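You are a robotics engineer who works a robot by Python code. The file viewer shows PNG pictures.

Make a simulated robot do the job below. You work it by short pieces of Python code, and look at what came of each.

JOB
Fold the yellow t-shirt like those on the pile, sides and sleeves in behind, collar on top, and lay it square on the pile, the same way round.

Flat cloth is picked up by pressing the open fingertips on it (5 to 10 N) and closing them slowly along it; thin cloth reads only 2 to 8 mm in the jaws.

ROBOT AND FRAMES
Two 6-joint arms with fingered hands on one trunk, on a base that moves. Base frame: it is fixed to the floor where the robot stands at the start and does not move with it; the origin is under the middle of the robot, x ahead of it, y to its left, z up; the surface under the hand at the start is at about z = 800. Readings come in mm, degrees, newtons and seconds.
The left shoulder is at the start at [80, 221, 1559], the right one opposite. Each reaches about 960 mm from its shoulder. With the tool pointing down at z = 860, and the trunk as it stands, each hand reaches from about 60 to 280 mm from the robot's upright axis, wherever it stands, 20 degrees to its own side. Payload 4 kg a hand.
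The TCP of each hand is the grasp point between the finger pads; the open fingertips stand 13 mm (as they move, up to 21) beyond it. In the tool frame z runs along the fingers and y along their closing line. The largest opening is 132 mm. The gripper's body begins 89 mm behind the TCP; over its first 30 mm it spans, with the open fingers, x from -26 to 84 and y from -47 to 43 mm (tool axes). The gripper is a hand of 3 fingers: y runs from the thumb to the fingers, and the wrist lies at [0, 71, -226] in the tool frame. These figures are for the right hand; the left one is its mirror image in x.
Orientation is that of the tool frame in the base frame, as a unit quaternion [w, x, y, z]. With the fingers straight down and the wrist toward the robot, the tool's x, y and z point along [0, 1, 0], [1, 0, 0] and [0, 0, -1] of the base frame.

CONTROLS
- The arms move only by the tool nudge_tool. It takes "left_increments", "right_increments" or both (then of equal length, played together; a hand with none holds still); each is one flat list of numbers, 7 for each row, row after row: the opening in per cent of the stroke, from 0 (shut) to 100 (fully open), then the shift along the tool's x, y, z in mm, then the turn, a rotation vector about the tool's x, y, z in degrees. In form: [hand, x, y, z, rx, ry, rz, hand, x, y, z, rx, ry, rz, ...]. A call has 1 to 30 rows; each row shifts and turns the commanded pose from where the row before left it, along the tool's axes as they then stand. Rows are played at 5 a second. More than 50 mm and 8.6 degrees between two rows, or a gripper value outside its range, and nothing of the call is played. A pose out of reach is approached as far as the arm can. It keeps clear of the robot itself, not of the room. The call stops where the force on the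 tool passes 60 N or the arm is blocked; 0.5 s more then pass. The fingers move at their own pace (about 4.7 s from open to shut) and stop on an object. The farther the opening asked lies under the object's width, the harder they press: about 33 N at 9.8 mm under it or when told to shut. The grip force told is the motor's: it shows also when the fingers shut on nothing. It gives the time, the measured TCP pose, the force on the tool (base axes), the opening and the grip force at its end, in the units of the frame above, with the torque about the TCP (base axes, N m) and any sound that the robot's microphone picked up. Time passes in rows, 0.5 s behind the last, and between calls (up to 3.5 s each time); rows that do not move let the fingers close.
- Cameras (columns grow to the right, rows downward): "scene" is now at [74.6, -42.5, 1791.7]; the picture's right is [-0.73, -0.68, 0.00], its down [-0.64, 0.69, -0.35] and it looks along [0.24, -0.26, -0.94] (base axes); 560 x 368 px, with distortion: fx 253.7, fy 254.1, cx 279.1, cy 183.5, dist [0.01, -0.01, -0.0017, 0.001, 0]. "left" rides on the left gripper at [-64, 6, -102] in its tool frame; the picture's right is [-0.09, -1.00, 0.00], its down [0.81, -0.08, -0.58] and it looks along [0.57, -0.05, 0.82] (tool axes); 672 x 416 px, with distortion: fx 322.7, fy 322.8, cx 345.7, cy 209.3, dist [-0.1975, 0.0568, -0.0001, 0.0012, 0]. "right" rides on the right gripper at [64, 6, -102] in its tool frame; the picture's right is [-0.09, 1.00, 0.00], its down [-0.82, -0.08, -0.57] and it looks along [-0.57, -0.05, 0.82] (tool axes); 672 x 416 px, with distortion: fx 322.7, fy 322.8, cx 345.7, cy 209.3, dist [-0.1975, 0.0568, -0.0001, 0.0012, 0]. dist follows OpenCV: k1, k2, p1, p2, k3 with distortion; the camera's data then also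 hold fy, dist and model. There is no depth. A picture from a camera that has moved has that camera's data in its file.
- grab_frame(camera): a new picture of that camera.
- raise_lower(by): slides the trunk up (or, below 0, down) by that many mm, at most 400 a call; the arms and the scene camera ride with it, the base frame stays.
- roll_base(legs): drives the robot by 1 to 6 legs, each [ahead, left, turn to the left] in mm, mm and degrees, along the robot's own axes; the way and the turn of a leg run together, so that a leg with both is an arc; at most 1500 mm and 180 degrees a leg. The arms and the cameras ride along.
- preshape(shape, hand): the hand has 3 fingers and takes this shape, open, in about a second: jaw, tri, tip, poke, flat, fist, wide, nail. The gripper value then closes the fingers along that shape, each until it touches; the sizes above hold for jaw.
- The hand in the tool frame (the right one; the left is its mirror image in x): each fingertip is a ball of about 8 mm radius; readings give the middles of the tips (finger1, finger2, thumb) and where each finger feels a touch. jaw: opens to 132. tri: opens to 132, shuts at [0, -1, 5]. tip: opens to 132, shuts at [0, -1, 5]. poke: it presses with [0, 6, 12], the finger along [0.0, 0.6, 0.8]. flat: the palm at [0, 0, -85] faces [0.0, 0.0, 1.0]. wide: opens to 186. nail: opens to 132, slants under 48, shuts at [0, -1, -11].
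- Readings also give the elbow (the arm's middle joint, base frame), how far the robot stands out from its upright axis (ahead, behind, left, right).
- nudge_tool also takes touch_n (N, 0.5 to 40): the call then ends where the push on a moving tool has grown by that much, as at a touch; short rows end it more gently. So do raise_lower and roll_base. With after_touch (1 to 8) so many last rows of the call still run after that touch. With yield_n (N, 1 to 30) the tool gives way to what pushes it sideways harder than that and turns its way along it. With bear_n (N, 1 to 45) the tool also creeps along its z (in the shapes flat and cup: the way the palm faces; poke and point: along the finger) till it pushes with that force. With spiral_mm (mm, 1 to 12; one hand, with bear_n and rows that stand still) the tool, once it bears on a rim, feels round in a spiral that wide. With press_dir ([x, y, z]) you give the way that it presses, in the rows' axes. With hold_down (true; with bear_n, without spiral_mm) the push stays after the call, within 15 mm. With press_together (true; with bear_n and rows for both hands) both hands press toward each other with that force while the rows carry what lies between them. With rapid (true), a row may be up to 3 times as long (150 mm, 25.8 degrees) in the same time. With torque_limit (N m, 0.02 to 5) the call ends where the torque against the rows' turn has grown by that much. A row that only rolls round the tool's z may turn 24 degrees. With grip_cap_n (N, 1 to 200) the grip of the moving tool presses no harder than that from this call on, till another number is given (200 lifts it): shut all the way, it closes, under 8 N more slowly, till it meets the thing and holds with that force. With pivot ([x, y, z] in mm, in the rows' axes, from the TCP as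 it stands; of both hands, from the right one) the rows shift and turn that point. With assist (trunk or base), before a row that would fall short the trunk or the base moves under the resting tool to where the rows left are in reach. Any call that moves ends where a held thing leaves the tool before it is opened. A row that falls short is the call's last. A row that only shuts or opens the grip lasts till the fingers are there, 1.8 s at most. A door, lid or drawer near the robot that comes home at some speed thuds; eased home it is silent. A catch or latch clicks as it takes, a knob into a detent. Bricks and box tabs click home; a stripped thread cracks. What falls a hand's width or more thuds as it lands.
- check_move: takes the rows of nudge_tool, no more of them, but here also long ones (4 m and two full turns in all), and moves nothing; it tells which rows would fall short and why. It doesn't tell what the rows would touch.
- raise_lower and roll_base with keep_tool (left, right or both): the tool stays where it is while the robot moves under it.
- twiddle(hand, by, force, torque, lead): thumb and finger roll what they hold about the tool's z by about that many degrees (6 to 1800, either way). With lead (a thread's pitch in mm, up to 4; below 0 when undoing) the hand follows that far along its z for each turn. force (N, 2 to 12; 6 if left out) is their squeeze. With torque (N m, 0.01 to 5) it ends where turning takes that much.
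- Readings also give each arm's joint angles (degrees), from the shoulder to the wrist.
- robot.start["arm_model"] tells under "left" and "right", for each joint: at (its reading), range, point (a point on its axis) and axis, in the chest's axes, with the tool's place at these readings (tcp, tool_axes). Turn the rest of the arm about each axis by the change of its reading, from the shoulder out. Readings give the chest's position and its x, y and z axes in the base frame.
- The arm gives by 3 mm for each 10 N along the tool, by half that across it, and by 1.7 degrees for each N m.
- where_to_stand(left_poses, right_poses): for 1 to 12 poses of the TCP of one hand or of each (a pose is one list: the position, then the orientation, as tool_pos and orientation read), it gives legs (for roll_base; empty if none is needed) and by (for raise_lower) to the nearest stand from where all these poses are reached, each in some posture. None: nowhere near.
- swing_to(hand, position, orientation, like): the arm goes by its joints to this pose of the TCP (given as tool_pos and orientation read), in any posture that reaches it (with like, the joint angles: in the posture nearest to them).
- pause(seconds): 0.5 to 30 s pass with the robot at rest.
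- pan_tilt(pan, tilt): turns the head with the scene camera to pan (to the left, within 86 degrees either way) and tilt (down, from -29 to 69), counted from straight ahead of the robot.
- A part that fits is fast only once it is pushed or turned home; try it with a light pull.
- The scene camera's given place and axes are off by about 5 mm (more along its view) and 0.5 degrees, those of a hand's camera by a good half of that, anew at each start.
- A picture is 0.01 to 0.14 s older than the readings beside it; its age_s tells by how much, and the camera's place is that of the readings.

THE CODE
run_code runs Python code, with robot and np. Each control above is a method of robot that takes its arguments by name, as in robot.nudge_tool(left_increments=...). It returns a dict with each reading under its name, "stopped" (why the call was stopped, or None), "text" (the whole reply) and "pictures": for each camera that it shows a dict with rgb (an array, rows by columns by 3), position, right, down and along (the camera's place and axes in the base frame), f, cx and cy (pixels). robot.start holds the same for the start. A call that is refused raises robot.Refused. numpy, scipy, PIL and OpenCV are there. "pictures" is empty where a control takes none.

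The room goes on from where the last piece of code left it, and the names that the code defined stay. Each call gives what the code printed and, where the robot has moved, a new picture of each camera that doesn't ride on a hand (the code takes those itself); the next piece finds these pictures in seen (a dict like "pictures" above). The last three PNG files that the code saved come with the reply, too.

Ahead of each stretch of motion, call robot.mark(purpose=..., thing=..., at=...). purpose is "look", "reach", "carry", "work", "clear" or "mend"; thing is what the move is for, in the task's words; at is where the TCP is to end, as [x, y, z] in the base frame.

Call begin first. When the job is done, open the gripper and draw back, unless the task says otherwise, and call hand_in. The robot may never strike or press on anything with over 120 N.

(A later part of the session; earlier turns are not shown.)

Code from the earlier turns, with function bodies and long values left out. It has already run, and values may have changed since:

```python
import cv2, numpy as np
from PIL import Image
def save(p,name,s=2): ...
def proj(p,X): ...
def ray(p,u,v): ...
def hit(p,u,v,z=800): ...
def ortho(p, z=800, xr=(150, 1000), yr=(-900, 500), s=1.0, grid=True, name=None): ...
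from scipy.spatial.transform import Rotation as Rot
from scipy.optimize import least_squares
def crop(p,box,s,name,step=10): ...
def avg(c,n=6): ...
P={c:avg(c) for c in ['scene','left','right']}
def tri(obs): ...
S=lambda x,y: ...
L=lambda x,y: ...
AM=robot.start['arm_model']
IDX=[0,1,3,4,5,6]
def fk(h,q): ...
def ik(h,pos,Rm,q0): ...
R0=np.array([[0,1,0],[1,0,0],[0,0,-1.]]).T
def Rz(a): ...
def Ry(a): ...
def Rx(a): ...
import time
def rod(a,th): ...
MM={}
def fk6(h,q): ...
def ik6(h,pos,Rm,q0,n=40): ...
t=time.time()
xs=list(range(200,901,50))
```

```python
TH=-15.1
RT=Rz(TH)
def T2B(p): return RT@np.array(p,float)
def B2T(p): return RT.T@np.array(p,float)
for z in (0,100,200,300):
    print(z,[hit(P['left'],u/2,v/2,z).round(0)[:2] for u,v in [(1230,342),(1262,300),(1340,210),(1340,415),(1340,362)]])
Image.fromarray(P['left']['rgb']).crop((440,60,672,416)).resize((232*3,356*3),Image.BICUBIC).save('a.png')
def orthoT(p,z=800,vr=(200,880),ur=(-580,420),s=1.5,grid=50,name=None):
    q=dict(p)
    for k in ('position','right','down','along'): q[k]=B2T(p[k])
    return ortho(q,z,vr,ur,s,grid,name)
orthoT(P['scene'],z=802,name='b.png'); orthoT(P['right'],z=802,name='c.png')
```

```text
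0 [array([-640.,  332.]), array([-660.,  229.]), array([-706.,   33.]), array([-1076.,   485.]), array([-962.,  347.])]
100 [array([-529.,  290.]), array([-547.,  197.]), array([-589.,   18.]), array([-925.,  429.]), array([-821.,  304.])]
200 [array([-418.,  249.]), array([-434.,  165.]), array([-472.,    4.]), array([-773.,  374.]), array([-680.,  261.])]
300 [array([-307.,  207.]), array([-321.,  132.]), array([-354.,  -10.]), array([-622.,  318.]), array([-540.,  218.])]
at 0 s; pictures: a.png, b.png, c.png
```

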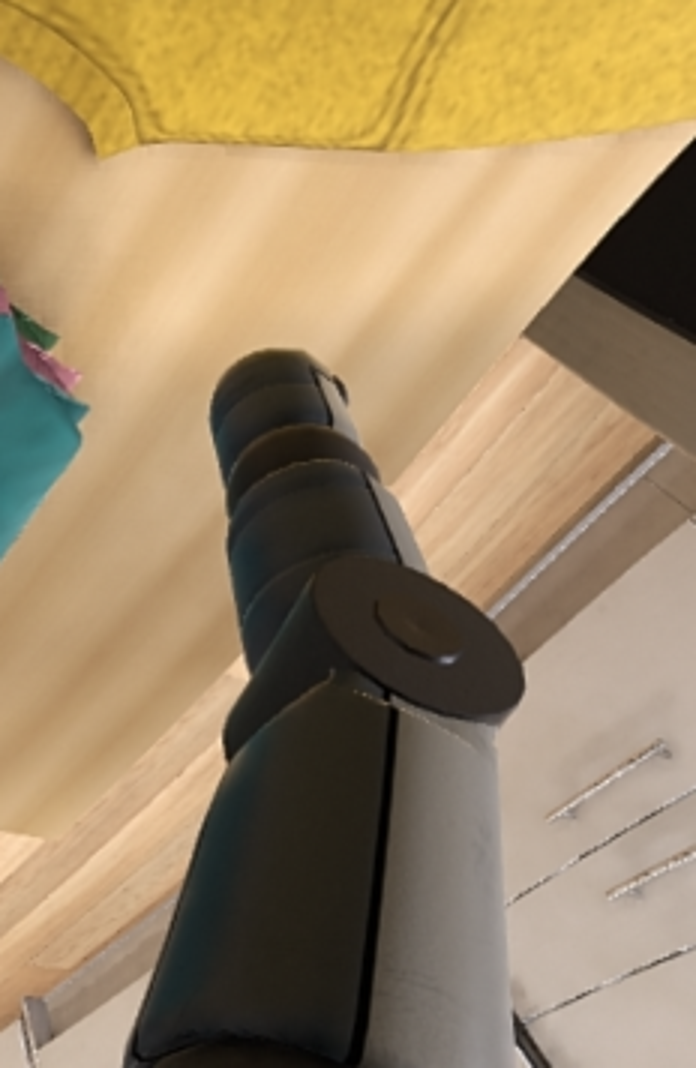

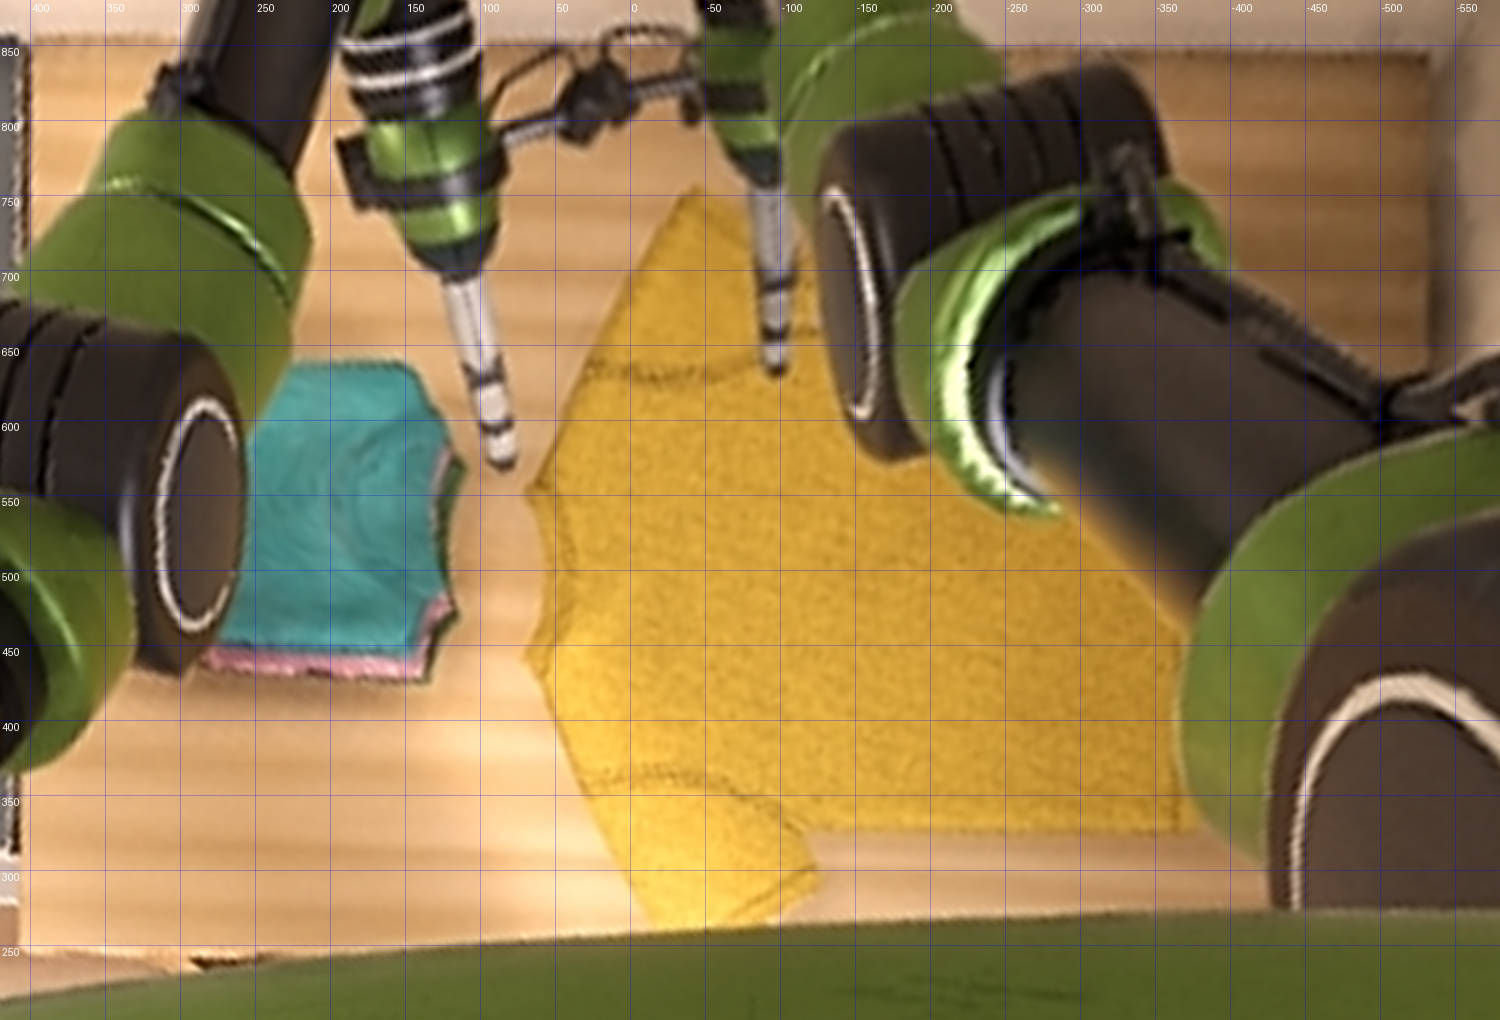

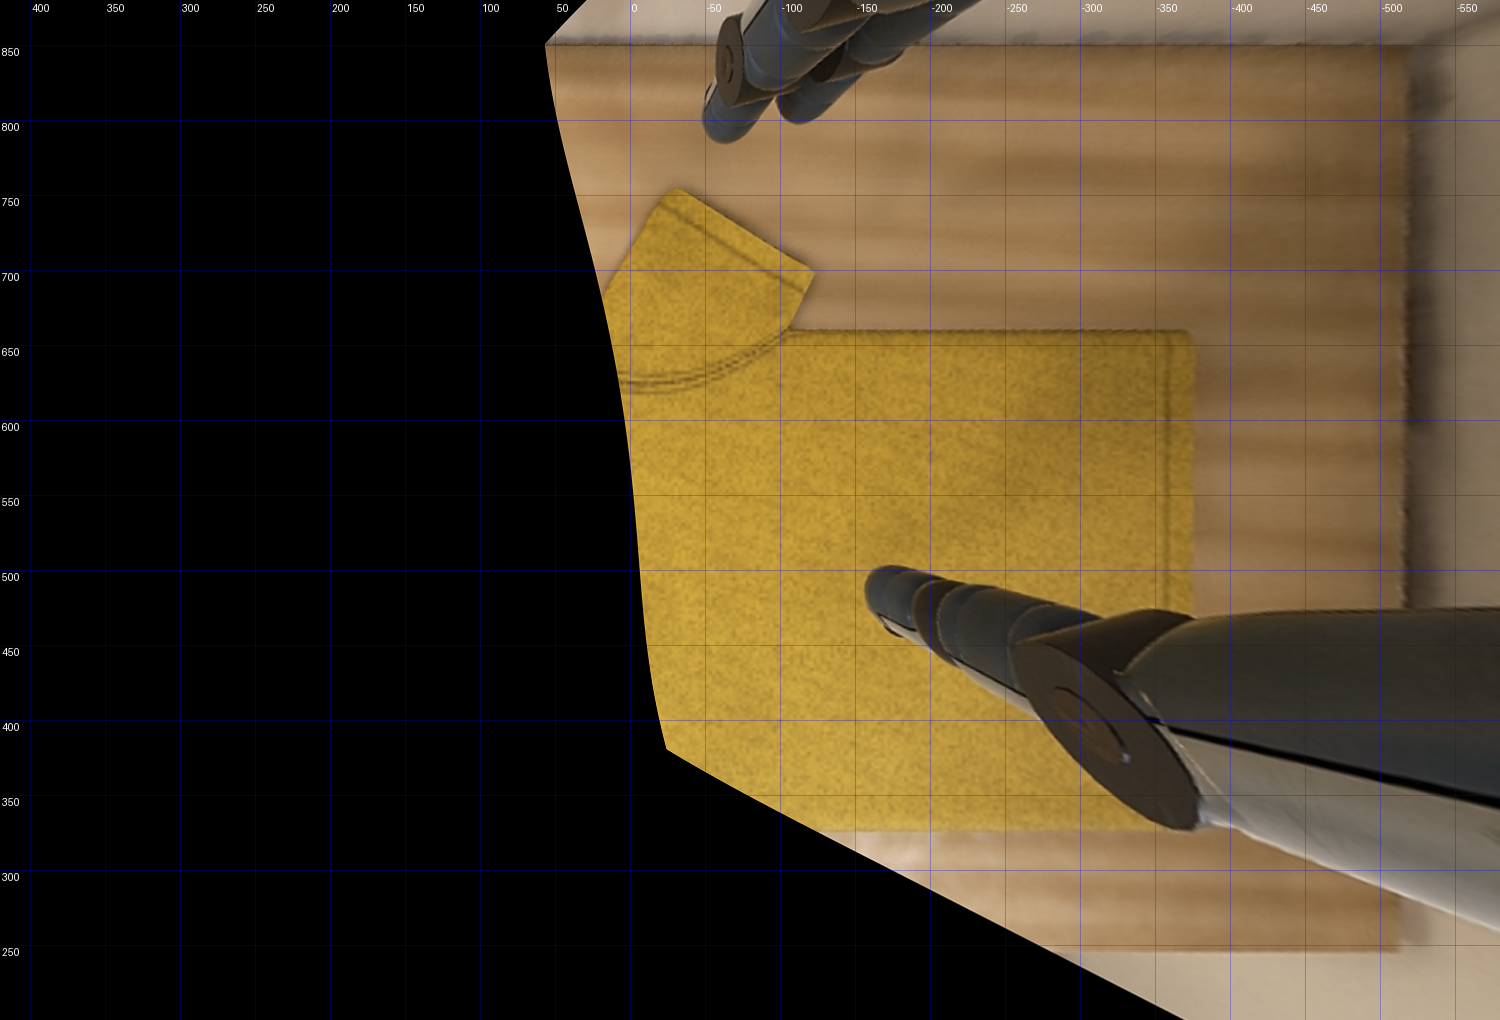

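```python
from scipy.spatial.transform import Slerp
ST=dict(robot.start)
def upd(r):
    global ST
    for k,v in r.items():
        if k not in('pictures',): ST[k]=v
    return r
def q2R(q): return Rot.from_quat([q[1],q[2],q[3],q[0]]).as_matrix()
def poseB(h): return np.array(ST[h+'_tool_pos'],float), q2R(ST[h+'_orientation'])
def poseT(h):
    p,R=poseB(h); return RT.T@p, RT.T@R
def ori(yaw,tv=0,tu=0):
    # tv>0: wrist leans toward +v ; tu>0: wrist leans toward +u
    return Ry(tv)@Rx(-tu)@Rz(yaw)@R0
def incs(start,seq):
    p,R=start; out=[]
    for (pn,Rn,g) in seq:
        pn=np.array(pn,float)
        out+= [float(g)]+list(R.T@(pn-p))+list(np.degrees(Rot.from_matrix(R.T@Rn).as_rotvec()))
        p,R=pn,Rn
    return [float(x) for x in out]
def vcheck(Ls,Rs,v0,u0,dz):
    off=np.array([v0,u0,dz]); kw={}
    for h,s in (('left',Ls),('right',Rs)):
        if s: kw[h+'_increments']=incs(poseB(h),[(np.array(p)-off,R,g) for p,R,g in s])
    r=robot.check_move(**kw); print(r['text']); return r
v0,u0,dz=-40,-170,-270
Ls=[([560,-100,900],ori(50,-15),100),([600,-37,900],ori(110),100),([715,-37,900],ori(160),30),([715,-37,815],ori(160),30),([600,-37,920],ori(160,-15),0),([470,-37,825],ori(160,-35),0),([400,-37,900],ori(160,-15),30),([285,-55,815],ori(160),30),([400,-55,920],ori(160,15),0),([520,-55,825],ori(160,35),0)]
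Rs=[([560,-350,900],ori(-50,-15),100),([600,-350,900],ori(-110),100),([630,-350,900],ori(-165),30),([630,-350,815],ori(-165),30),([590,-350,850],ori(-165,-15),0),([550,-350,825],ori(-165,-35),0),([400,-350,900],ori(-165,-15),30),([355,-355,815],ori(-160),30),([400,-355,850],ori(-160,15),0),([440,-355,825],ori(-160,35),0)]
def myik(h,s,v0,u0,dz,q=None,show=True):
    q=np.array(ST[h+'_joint angles'])[IDX] if q is None else q
    for p,R,g in s:
        q,e=ik6(h,np.array(p)-[v0+5.5,u0-1.3,1558.6+dz],R,q,80)
        if show: print(h,np.round(p),q.round(0),round(e,1))
    return q
myik('left',Ls,v0,u0,dz); myik('right',Rs,v0,u0,dz)
r=vcheck(Ls,Rs,v0,u0,dz)
```

```text
left [ 560 -100  900] [ -11.   28.   96.   39. -115.   79.] 45.4
left [600 -37 900] [  -2.   30.   90.   37. -100.  126.] 0.1
left [715 -37 900] [ -6.  42.  69.   9. -73. 166.] 0.2
left [715 -37 815] [ -6.  39.  60.  10. -60. 164.] 0.0
left [600 -37 920] [ -8.  17. 110.   6. -74. 168.] 0.1
left [470 -37 825] [-14. -19. 124.  -2. -31. 171.] 0.0
left [400 -37 900] [-15. -13. 142.   1. -75. 172.] 4.5
left [285 -55 815] [-25. -26. 140.  -3. -75. 172.] 47.3
left [400 -55 920] [ -13.   10.  127.    8. -112.  172.] 28.6
left [520 -55 825] [  -8.   30.   76.   12. -102.  172.] 13.3
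right [ 560 -350  900] [   2.   27.   98.   41. -115.   70.] 86.9
right [ 600 -350  900] [   3.   30.   90.   39. -103.  122.] 0.0
right [ 630 -350  900] [ -2.  28.  93.   8. -83. 169.] 0.0
right [ 630 -350  815] [ -2.  24.  86.   9. -70. 168.] 0.1
right [ 590 -350  850] [ -3.  10. 107.   8. -63. 167.] 0.0
right [ 550 -350  825] [ -4.  -8. 114.  11. -32. 160.] 0.0
right [ 400 -350  900] [ -6. -14. 143.   5. -74. 170.] 0.1
right [ 355 -355  815] [ -3. -17. 134.  11. -78. 164.] 0.2
right [ 400 -355  850] [  -2.    2.  123.   12. -102.  169.] 0.0
right [ 440 -355  825] [  -1.   17.   97.   14. -110.  171.] 0.0
left hand would fall short: row 1, 2, 3, 8, 9, 10 (row 1: joint 5 at its end (1 is at the shoulder); short by 221.0 mm and 51.0 degrees; no clear posture reaches the last pose from here; it does with the base -71.0 mm ahead and -71.0 to the left; it does with the tool turned by [-11.0, -6.0, 8.0] degrees about the base axes; with assist the robot looks for a place from which the rows are in reach)
right hand would fall short: row 1, 2, 3 (row 1: joint 5 at its end (1 is at the shoulder); short by 231.0 mm and 52.0 degrees; another posture of the arm reaches the last pose; with assist the robot looks for a place from which the rows are in reach)
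left fingertips at the last pose, as now bent (base frame): [[501.0, 153.0, 1129.0], [494.0, 130.0, 1134.0], [613.0, 91.0, 1053.0]]
right fingertips at the last pose, as now bent (base frame): [[421.0, -221.0, 1130.0], [415.0, -198.0, 1134.0], [533.0, -158.0, 1053.0]]
at 0 s; pictures: scene
```

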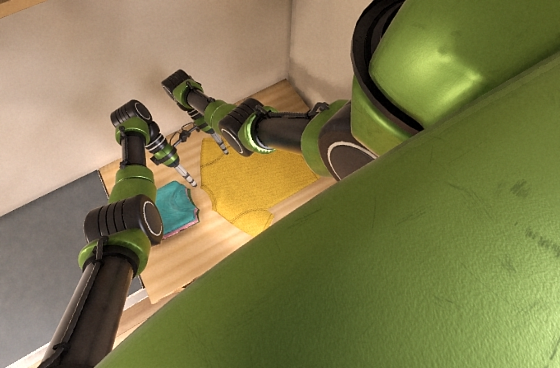

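```python
v0,u0,dz=-55,-205,-260
Ls=[([600,-37,900],ori(110),100),([715,-37,900],ori(152),30),([715,-37,815],ori(152),30),([600,-37,920],ori(152,-15),0),([470,-37,825],ori(152,-40),0),([400,-37,900],ori(152,-15),30),([285,-45,815],ori(150),30),([400,-45,920],ori(150,10),0),([520,-45,825],ori(150,35),0)]
Rs=[([600,-350,900],ori(-110),100),([630,-350,900],ori(-160),30),([630,-350,815],ori(-160),30),([590,-350,850],ori(-160,-15),0),([550,-350,825],ori(-160,-40),0),([400,-350,900],ori(-160,-15),30),([355,-355,815],ori(-155),30),([400,-355,850],ori(-155,15),0),([440,-355,825],ori(-155,35),0)]
myik('left',Ls,v0,u0,dz); myik('right',Rs,v0,u0,dz)
pre=lambda s,h:[([500,-205+(200 if h=='left' else -200),700],ori(45 if h=='left' else -45,-15),100),([500,-205+(200 if h=='left' else -200),740],ori(110 if h=='left' else -110),100)]+s
r=vcheck(pre(Ls,'left'),pre(Rs,'right'),v0,u0,dz)
print('--- half fold')
for yw in (90,115,135):
  for sp in (130,60):
    Ls=[([493+sp/2,-200,900],ori(yw),30),([493+sp/2,-350,815],ori(yw),30),([493+sp/2,-150,1000],ori(yw),0),([493+sp/2,40,830],ori(yw,0,30),0)]
    Rs=[([493-sp/2,-400,900],ori(-yw),30),([493-sp/2,-350,815],ori(-yw),30),([493-sp/2,-150,1000],ori(-yw),0),([493-sp/2,40,830],ori(-yw,0,30),0)]
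    print(yw,sp)
    r=vcheck(pre(Ls,'left'),pre(Rs,'right'),v0,u0,-200)
```

```text
left [600 -37 900] [   1.   32.   86.   38. -100.  121.] 0.0
left [715 -37 900] [ -2.  44.  63.  17. -71. 154.] 0.1
left [715 -37 815] [ -2.  43.  52.  19. -59. 149.] 0.0
left [600 -37 920] [ -2.  18. 107.  16. -74. 155.] 0.0
left [470 -37 825] [ -4. -20. 120.  30. -27. 131.] 0.1
left [400 -37 900] [ -4. -12. 139.  15. -76. 157.] 0.0
left [285 -45 815] [ -7. -26. 138.  15. -75. 158.] 0.0
left [400 -45 920] [  -4.    8.  128.   18. -108.  166.] 0.0
left [520 -45 825] [  -3.   32.   71.   19. -101.  163.] 0.0
right [ 600 -350  900] [ -1.  32.  86.  37. -99. 123.] 0.0
right [ 630 -350  900] [ -5.  30.  88.   9. -80. 167.] 0.0
right [ 630 -350  815] [ -6.  26.  80.  10. -68. 165.] 0.1
right [ 590 -350  850] [ -7.  12. 102.   8. -61. 164.] 0.0
right [ 550 -350  825] [ -9.  -7. 109.  10. -24. 157.] 0.1
right [ 400 -350  900] [-12. -12. 139.   4. -73. 170.] 0.0
right [ 355 -355  815] [ -9. -14. 130.  11. -77. 165.] 0.2
right [ 400 -355  850] [ -6.   4. 119.  14. -99. 169.] 0.0
right [ 440 -355  825] [  -5.   19.   92.   16. -107.  170.] 0.0
left hand would fall short: row 1, 2 (row 1: joint 5 at its end (1 is at the shoulder); short by 248.0 mm and 46.0 degrees; another posture of the arm reaches the last pose; with assist the robot looks for a place from which the rows are in reach)
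right hand would fall short: row 1, 2 (row 1: joint 5 at its end (1 is at the shoulder); short by 53.0 mm and 46.0 degrees; another posture of the arm reaches the last pose; with assist the robot looks for a place from which the rows are in reach)
left fingertips at the last pose, as now bent (base frame): [[522.0, 209.0, 1115.0], [512.0, 188.0, 1122.0], [624.0, 124.0, 1046.0]]
right fingertips at the last pose, as now bent (base frame): [[439.0, -191.0, 1118.0], [431.0, -170.0, 1123.0], [546.0, -118.0, 1044.0]]
--- half fold
90 130
right hand would fall short: row 6 (row 6: the arm would meet the other arm; short by 77.0 mm and 9.0 degrees; the last pose is in reach with the trunk moved by -600.0 mm; with assist the robot looks for a place from which the rows are in reach)
left fingertips at the last pose, as now bent (base frame): [[623.0, 308.0, 990.0], [599.0, 308.0, 990.0], [611.0, 179.0, 1065.0]]
right fingertips at the last pose, as now bent (base frame): [[493.0, 179.0, 1064.0], [469.0, 179.0, 1064.0], [481.0, 309.0, 990.0]]
90 60
right hand would fall short: row 6 (row 6: the arm is stretched; short by 15.0 mm and 2.0 degrees; the last pose is in reach with the trunk moved by -550.0 mm; with assist the robot looks for a place from which the rows are in reach)
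left fingertips at the last pose, as now bent (base frame): [[588.0, 308.0, 990.0], [564.0, 308.0, 990.0], [576.0, 179.0, 1065.0]]
right fingertips at the last pose, as now bent (base frame): [[528.0, 179.0, 1064.0], [504.0, 179.0, 1064.0], [516.0, 309.0, 990.0]]
115 130
right hand would fall short: row 6 (row 6: the arm would meet the other arm; short by 77.0 mm and 9.0 degrees; no clear posture reaches the last pose from here; it does with the base 300.0 mm ahead and 0.0 to the left; it does with the tool turned by [10.0, -24.0, 14.0] degrees about the base axes; with assist the robot looks for a place from which the rows are in reach)
left fingertips at the last pose, as now bent (base frame): [[591.0, 306.0, 991.0], [569.0, 297.0, 996.0], [642.0, 185.0, 1062.0]]
right fingertips at the last pose, as now bent (base frame): [[460.0, 181.0, 1063.0], [439.0, 190.0, 1058.0], [512.0, 303.0, 994.0]]
115 60
right hand would fall short: row 6 (row 6: the arm is stretched; short by 6.0 mm and 1.0 degrees; the last pose is in reach with the trunk moved by -400.0 mm; with assist the robot looks for a place from which the rows are in reach)
left fingertips at the last pose, as now bent (base frame): [[556.0, 306.0, 991.0], [534.0, 297.0, 996.0], [607.0, 185.0, 1062.0]]
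right fingertips at the last pose, as now bent (base frame): [[495.0, 181.0, 1063.0], [474.0, 189.0, 1058.0], [547.0, 303.0, 994.0]]
135 130
right hand would fall short: row 6 (row 6: joint 6 at its end (1 is at the shoulder); short by 193.0 mm and 22.0 degrees; the last pose is in reach with the trunk moved by -600.0 mm; with assist the robot looks for a place from which the rows are in reach)
left fingertips at the last pose, as now bent (base frame): [[567.0, 296.0, 996.0], [550.0, 282.0, 1005.0], [664.0, 198.0, 1055.0]]
right fingertips at the last pose, as now bent (base frame): [[437.0, 191.0, 1057.0], [420.0, 205.0, 1049.0], [534.0, 290.0, 1001.0]]
135 60
left hand would fall short: row 4 (row 4: the arm would meet the other arm; short by 11.0 mm and 0.0 degrees; another posture of the arm reaches the last pose; with assist the robot looks for a place from which the rows are in reach)
right hand would fall short: row 5, 6 (row 5: the arm would meet the other arm; short by 250.0 mm and 0.0 degrees; the last pose is in reach with the trunk moved by -450.0 mm; with assist the robot looks for a place from which the rows are in reach)
left fingertips at the last pose, as now bent (base frame): [[532.0, 296.0, 996.0], [515.0, 282.0, 1005.0], [629.0, 198.0, 1054.0]]
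right fingertips at the last pose, as now bent (base frame): [[472.0, 191.0, 1057.0], [455.0, 205.0, 1049.0], [569.0, 290.0, 1001.0]]
at 0 s; pictures: scene
```

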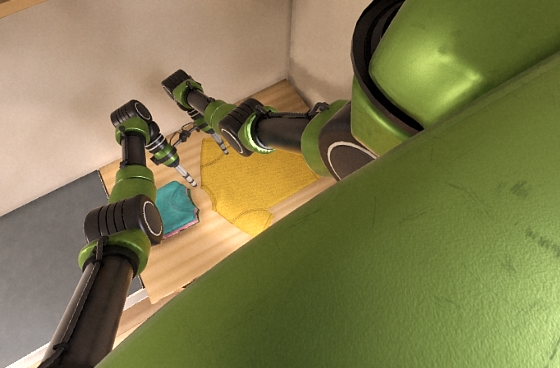

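```python
robot.mark(purpose="reach",thing="yellow t-shirt",at=[float(x) for x in T2B([545,-421,942])])
r=upd(robot.roll_base(legs=[[-81,-192,-15.3]])); print(r['text'])
robot.mark(purpose="look",thing="yellow t-shirt",at=[float(x) for x in ST['right_tool_pos']])
r=upd(robot.pan_tilt(pan=0,tilt=60)); print(r['stopped'])
def robT():
    x,y,h=ST['robot x, y, heading']; p=B2T([x,y,0]); return p[0],p[1],h-TH
print(robT(),poseT('left')[0],poseT('right')[0])
P1={c:avg(c) for c in ['scene','left','right']}
orthoT(P1['scene'],z=802,name='a.png'); orthoT(P1['left'],z=802,name='b.png'); save(P1['right'],'c.png')
```

```text
time_s: 2.3
left_tool_pos: [422.8, -384.2, 986.6]
left_orientation: [-0.002, 0.794, 0.608, 0.001]
left_wrist_force: [0.6, -0.3, 0.0]
left_ft_torque: [0.06, 0.1, 0.01]
left_finger_gap: 132.0
left_finger_force: 0.1
left_shape: jaw
left_fingertips: [[-11.6, 73.9, 5.6], [12.3, 74.0, 5.7], [-0.2, -75.0, 4.3]]
left_joint angles: [-26.7, 44.1, 0.0, 34.9, 18.4, -114.7, 29.0]
left_elbow: [244.0, -181.0, 1316.0]
right_tool_pos: [414.7, -552.5, 942.2]
right_orientation: [-0.002, 0.793, 0.609, 0.001]
right_wrist_force: [0.3, 0.4, 0.1]
right_ft_torque: [-0.07, 0.07, 0.02]
right_finger_gap: 132.0
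right_finger_force: 0.0
right_shape: jaw
right_fingertips: [[12.1, 73.8, 5.5], [-12.3, 74.4, 4.5], [0.0, -74.7, 4.4]]
right_joint angles: [0.0, 39.0, 0.0, 36.7, 0.0, -115.7, 0.0]
right_elbow: [170.0, -485.0, 1291.0]
trunk travel left (down, up): [-811.0, 29.0]
robot x, y, heading: [-106.0, -182.8, -15.0]
stands out: [720.0, 290.0, 310.0, 300.0]
chest position: [-103.2, -186.1, 1558.6]
chest axes: [[0.9657, -0.2598, -0.0025], [0.2598, 0.9657, 0.0024], [0.0018, -0.003, 1.0]]
head pan, tilt: [-47.0, 69.5]
None
(np.float64(-54.578881068874416), np.float64(-203.8566794129387), 0.1999999999999993) [ 509.53055273 -258.48997242  986.2       ] [ 545.55313322 -423.08910271  942.1       ]
at 4 s; pictures: scene, a.png, b.png, c.png
```

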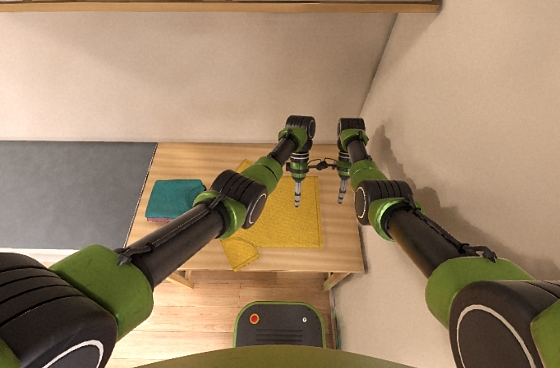

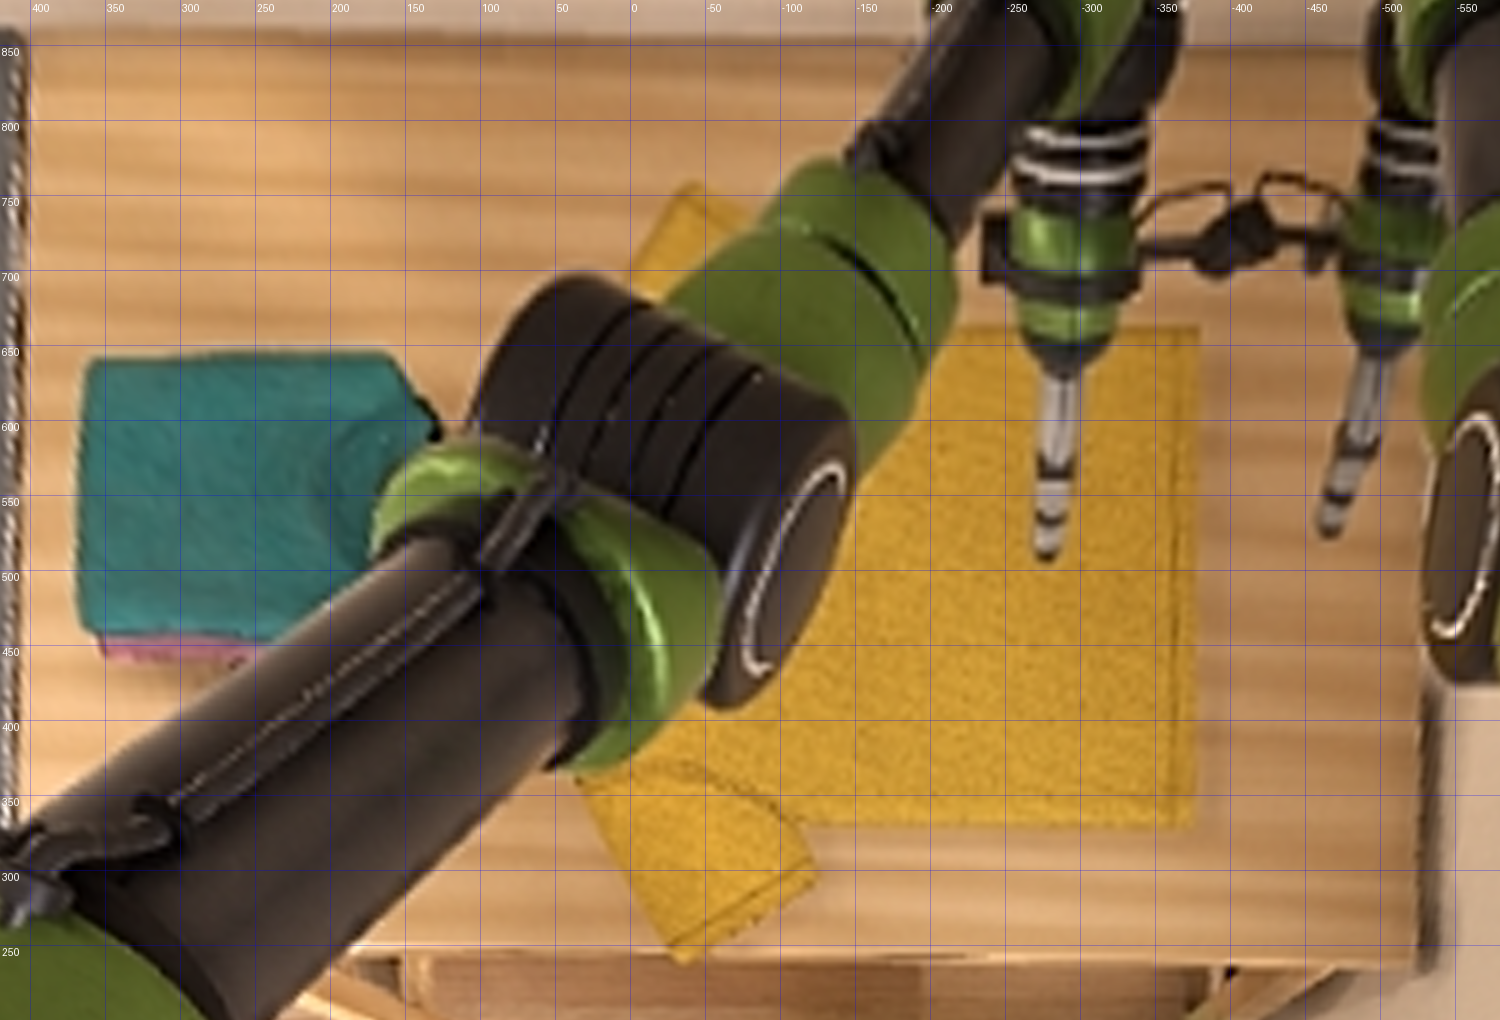

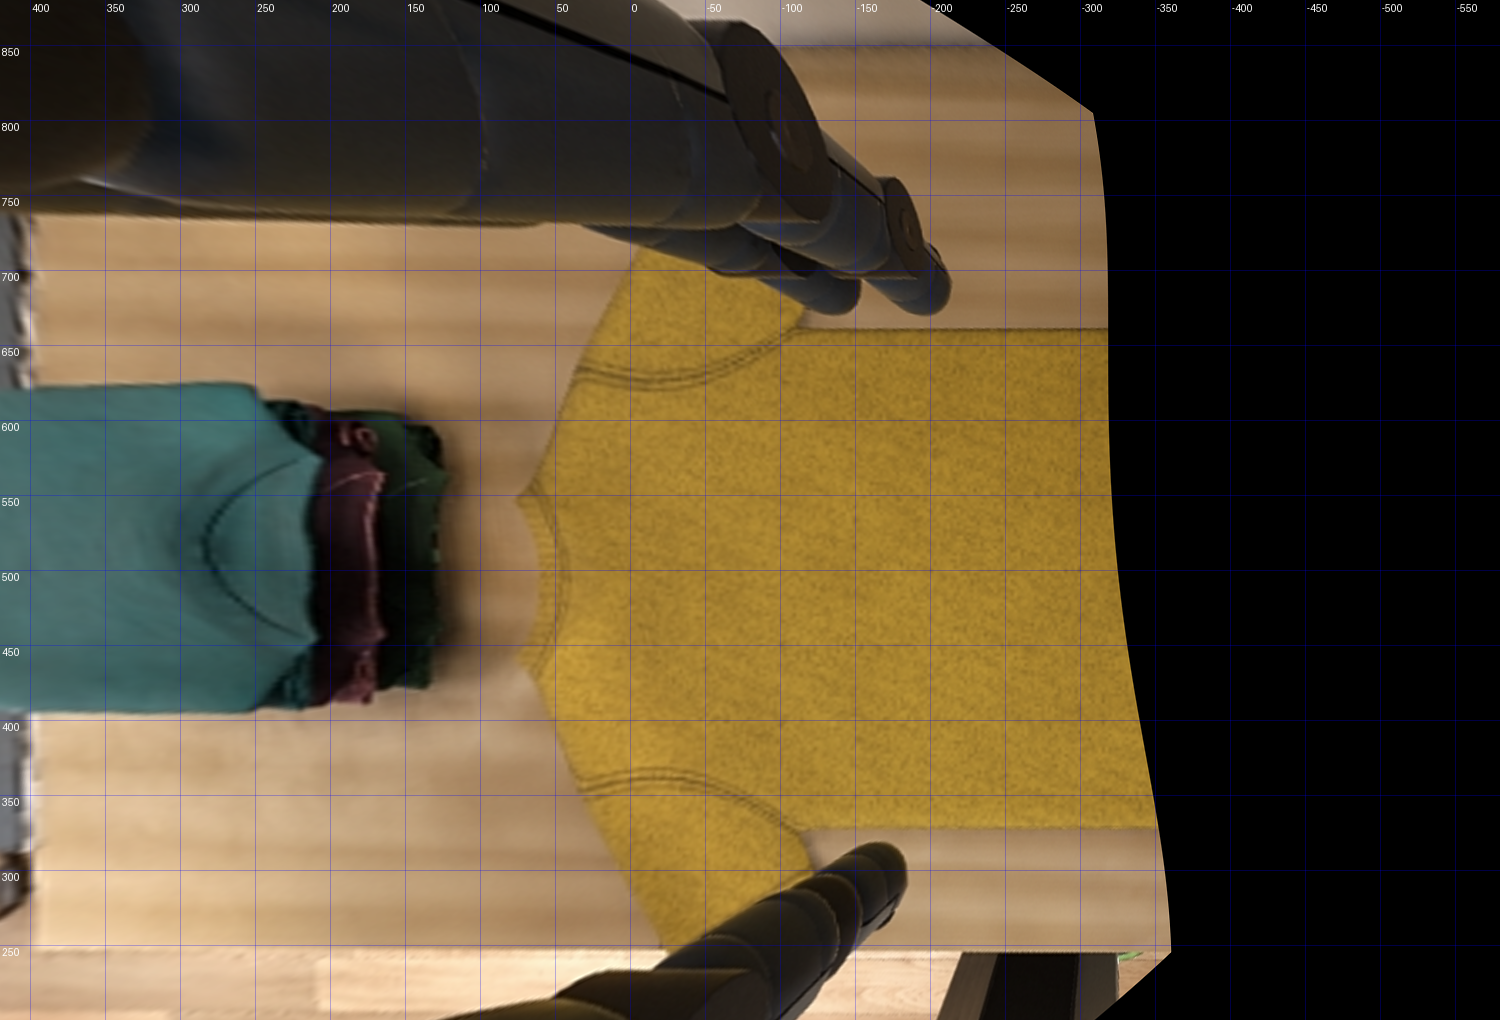

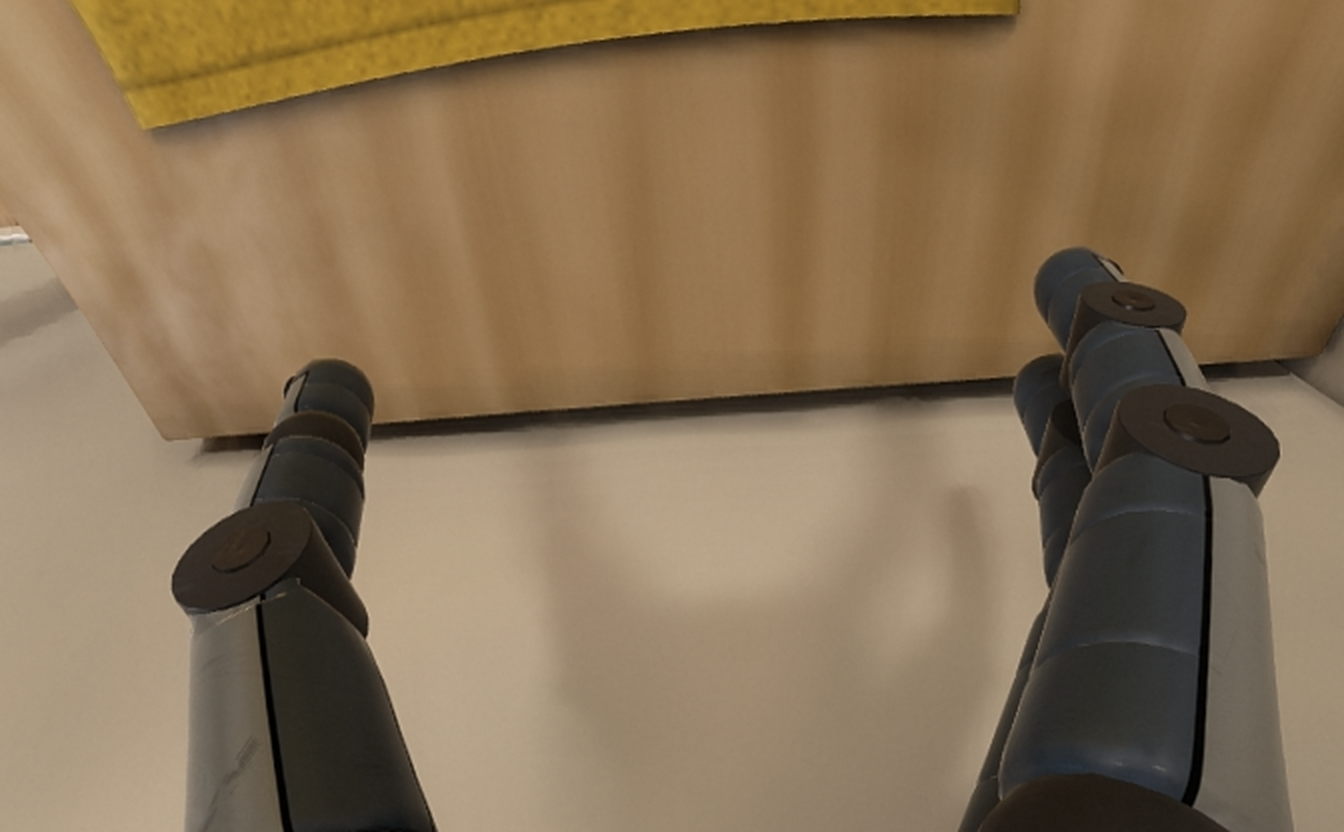

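```python
def chestT():
    c=B2T(ST['chest position']); A=RT.T@np.array(ST['chest axes']).T
    return c,A
def sim(h,seq,dzz=0,show=1,shift=(0,0)):
    c,A=chestT(); c=c+[shift[0],shift[1],dzz]
    # chest axes: use heading only
    A=Rz(robT()[2])
    q=np.array(ST[h+'_joint angles'])[IDX]; worst=0
    for i,(p,R,g) in enumerate(seq):
        q,e=ik6(h,A.T@(np.array(p)-c),A.T@R,q,80); worst=max(worst,e)
        if show and (i%show==0 or i==len(seq)-1 or e>2): print(h,i,np.round(p),q.round(0),round(e,1))
    return worst
def ease(n):
    t=np.arange(1,n+1)/n
    return t-np.sin(2*np.pi*t)/(2*np.pi)*0.5
def play(Ls=None,Rs=None,check=False,start=None,**kw):
    a={}
    for h,s in (('left',Ls),('right',Rs)):
        if s: a[h+'_increments']=incs(start[h] if start else poseT(h),s)
    if check:
        r=robot.check_move(**a); print(r['text']); return r
    r=upd(robot.nudge_tool(**a,**kw)); rep(r); return r
def rep(r):
    print('t',r['time_s'],'stopped:',r['stopped'])
    for h in ('left','right'):
        if h+'_tool_pos' in r:
            print(h,poseT(h)[0].round(1),'F',B2T(r[h+'_wrist_force']).round(1),'gap',r[h+'_finger_gap'],'grip',r[h+'_finger_force'],'tips',r.get(h+'_fingertips'),'q',r.get(h+'_joint angles'))
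    known=('time_s','left_tool','left_ori','left_wrist','left_ft','left_finger','left_shape','left_joint','left_elbow','right_tool','right_ori','right_wrist','right_ft','right_finger','right_shape','right_joint','right_elbow','trunk travel','robot x','stands out','chest','head pan')
    for l in r['text'].split('\n'):
        if not l.startswith(known): print('  >',l)
n=24; t=np.arange(1,n+1)/n; e=t-np.sin(2*np.pi*t)/(2*np.pi)*0.2
pl,_=poseT('left'); pr,_=poseT('right')
Ls=[];Rs=[]
for s in e:
    s2=min(1,s*1.6); s2=s2*s2*(3-2*s2); s3=s**2
    Ls.append((np.array([pl[0]+(650-pl[0])*s3,pl[1]+(-45-pl[1])*s2,pl[2]+(975-pl[2])*s]),ori(152*s,-7*np.sin(np.pi*min(1,s*1.5))),100-68*s))
    Rs.append((np.array([pr[0]+(610-pr[0])*s3,pr[1]+(-350-pr[1])*s2,pr[2]+(960-pr[2])*s3]),ori(-160*s,-7*np.sin(np.pi*min(1,s*1.5))),100-68*s))
print(sim('left',Ls,show=4),sim('right',Rs,show=4))
r=play(Ls,Rs,check=True)
```

```text
left 0 [ 510. -257.  986.] [ -26.   43.   37.   21. -113.   33.] 0.0
left 4 [ 514. -217.  984.] [ -21.   31.   57.   29. -110.   52.] 0.0
left 8 [ 527. -131.  982.] [ -10.   23.   70.   35. -104.   67.] 0.0
left 12 [552. -54. 980.] [ -0.  22.  70.  40. -93.  85.] 0.0
left 16 [586. -45. 978.] [  0.  25.  66.  38. -77. 108.] 0.0
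left 20 [623. -45. 976.] [ -2.  27.  62.  29. -61. 130.] 0.0
left 23 [650. -45. 975.] [ -3.  31.  56.  20. -52. 147.] 0.0
right 0 [ 546. -422.  942.] [   1.   38.   37.    3. -115.    5.] 0.0
right 4 [ 548. -409.  943.] [   2.   32.   49.   18. -112.   28.] 0.0
right 8 [ 554. -380.  944.] [   2.   26.   58.   33. -102.   55.] 0.0
right 12 [ 565. -353.  948.] [  0.  24.  62.  40. -86.  84.] 0.0
right 16 [ 581. -350.  952.] [ -1.  23.  65.  37. -70. 112.] 0.0
right 20 [ 597. -350.  957.] [ -3.  22.  67.  25. -57. 139.] 0.0
right 23 [ 610. -350.  960.] [ -5.  22.  67.  12. -51. 161.] 0.0
0.012869718600968132 0.0071859298822964405
every row is in reach
left fingertips at the last pose, as now bent (base frame): [[568.0, -152.0, 971.0], [551.0, -170.0, 971.0], [668.0, -263.0, 972.0]]
right fingertips at the last pose, as now bent (base frame): [[423.0, -515.0, 957.0], [421.0, -491.0, 957.0], [570.0, -490.0, 958.0]]
at 4 s; pictures: scene
```

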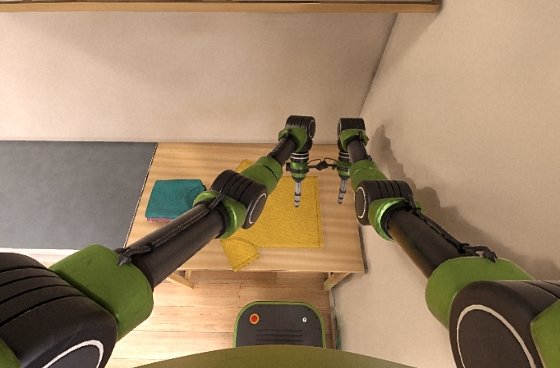

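```python
def mk(purpose,thing,pT): robot.mark(purpose=purpose,thing=thing,at=[float(round(x,1)) for x in T2B(pT)])
mk("reach","yellow t-shirt, far sleeve and far hem corner",[715,-40,815])
r=play(Ls,Rs)
if not r['stopped']:
    r=upd(robot.raise_lower(by=-255,keep_tool='both')); rep(r)
print(ST['chest position'],robT())
P2={c:avg(c) for c in ['scene','left','right']}
orthoT(P2['left'],z=802,name='a.png'); orthoT(P2['right'],z=802,name='b.png'); save(P2['left'],'c.png')
```

```text
t 10.0 stopped: None
left [647.7 -44.6 975.6] F [-0.2 -0.5 -0.1] gap 42.0 grip 0.1 tips [[-12.0, 28.6, 4.5], [11.6, 29.0, 5.1], [-0.4, -30.2, 4.0]] q [-3.1, 29.4, 0.0, 59.1, 19.9, -52.8, 148.0]
right [ 608.2 -350.5  961.4] F [-0.2 -0.1 -0.1] gap 43.5 grip 0.0 tips [[12.6, 28.8, 4.8], [-12.6, 28.8, 4.7], [0.6, -30.0, 3.3]] q [-5.3, 21.5, 0.0, 69.0, 11.9, -51.9, 161.3]
  > left joints allow a turn about the tool's z of: [60.0, -10.0]
  > right joints allow a turn about the tool's z of: [0.0, -100.0]
t 14.2 stopped: None
left [647.8 -44.4 976.6] F [ 0.3 -0.8 -0.5] gap 42.0 grip 0.1 tips [[-12.0, 28.6, 4.5], [11.6, 29.0, 5.1], [-0.4, -30.2, 4.0]] q [-3.1, 37.8, 0.0, 88.7, 15.8, -89.1, 160.1]
right [ 607.9 -350.6  961.9] F [0.2 0.1 0.5] gap 43.5 grip 0.1 tips [[12.6, 28.8, 4.8], [-12.6, 28.8, 4.7], [0.6, -30.0, 3.3]] q [-5.3, 31.0, 0.0, 98.3, 9.3, -90.0, 168.7]
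[-101.4, -182.5, 1304.5] (np.float64(-54.578881068874416), np.float64(-203.8566794129387), 0.1999999999999993)
at 14 s; pictures: scene, a.png, b.png, c.png
```

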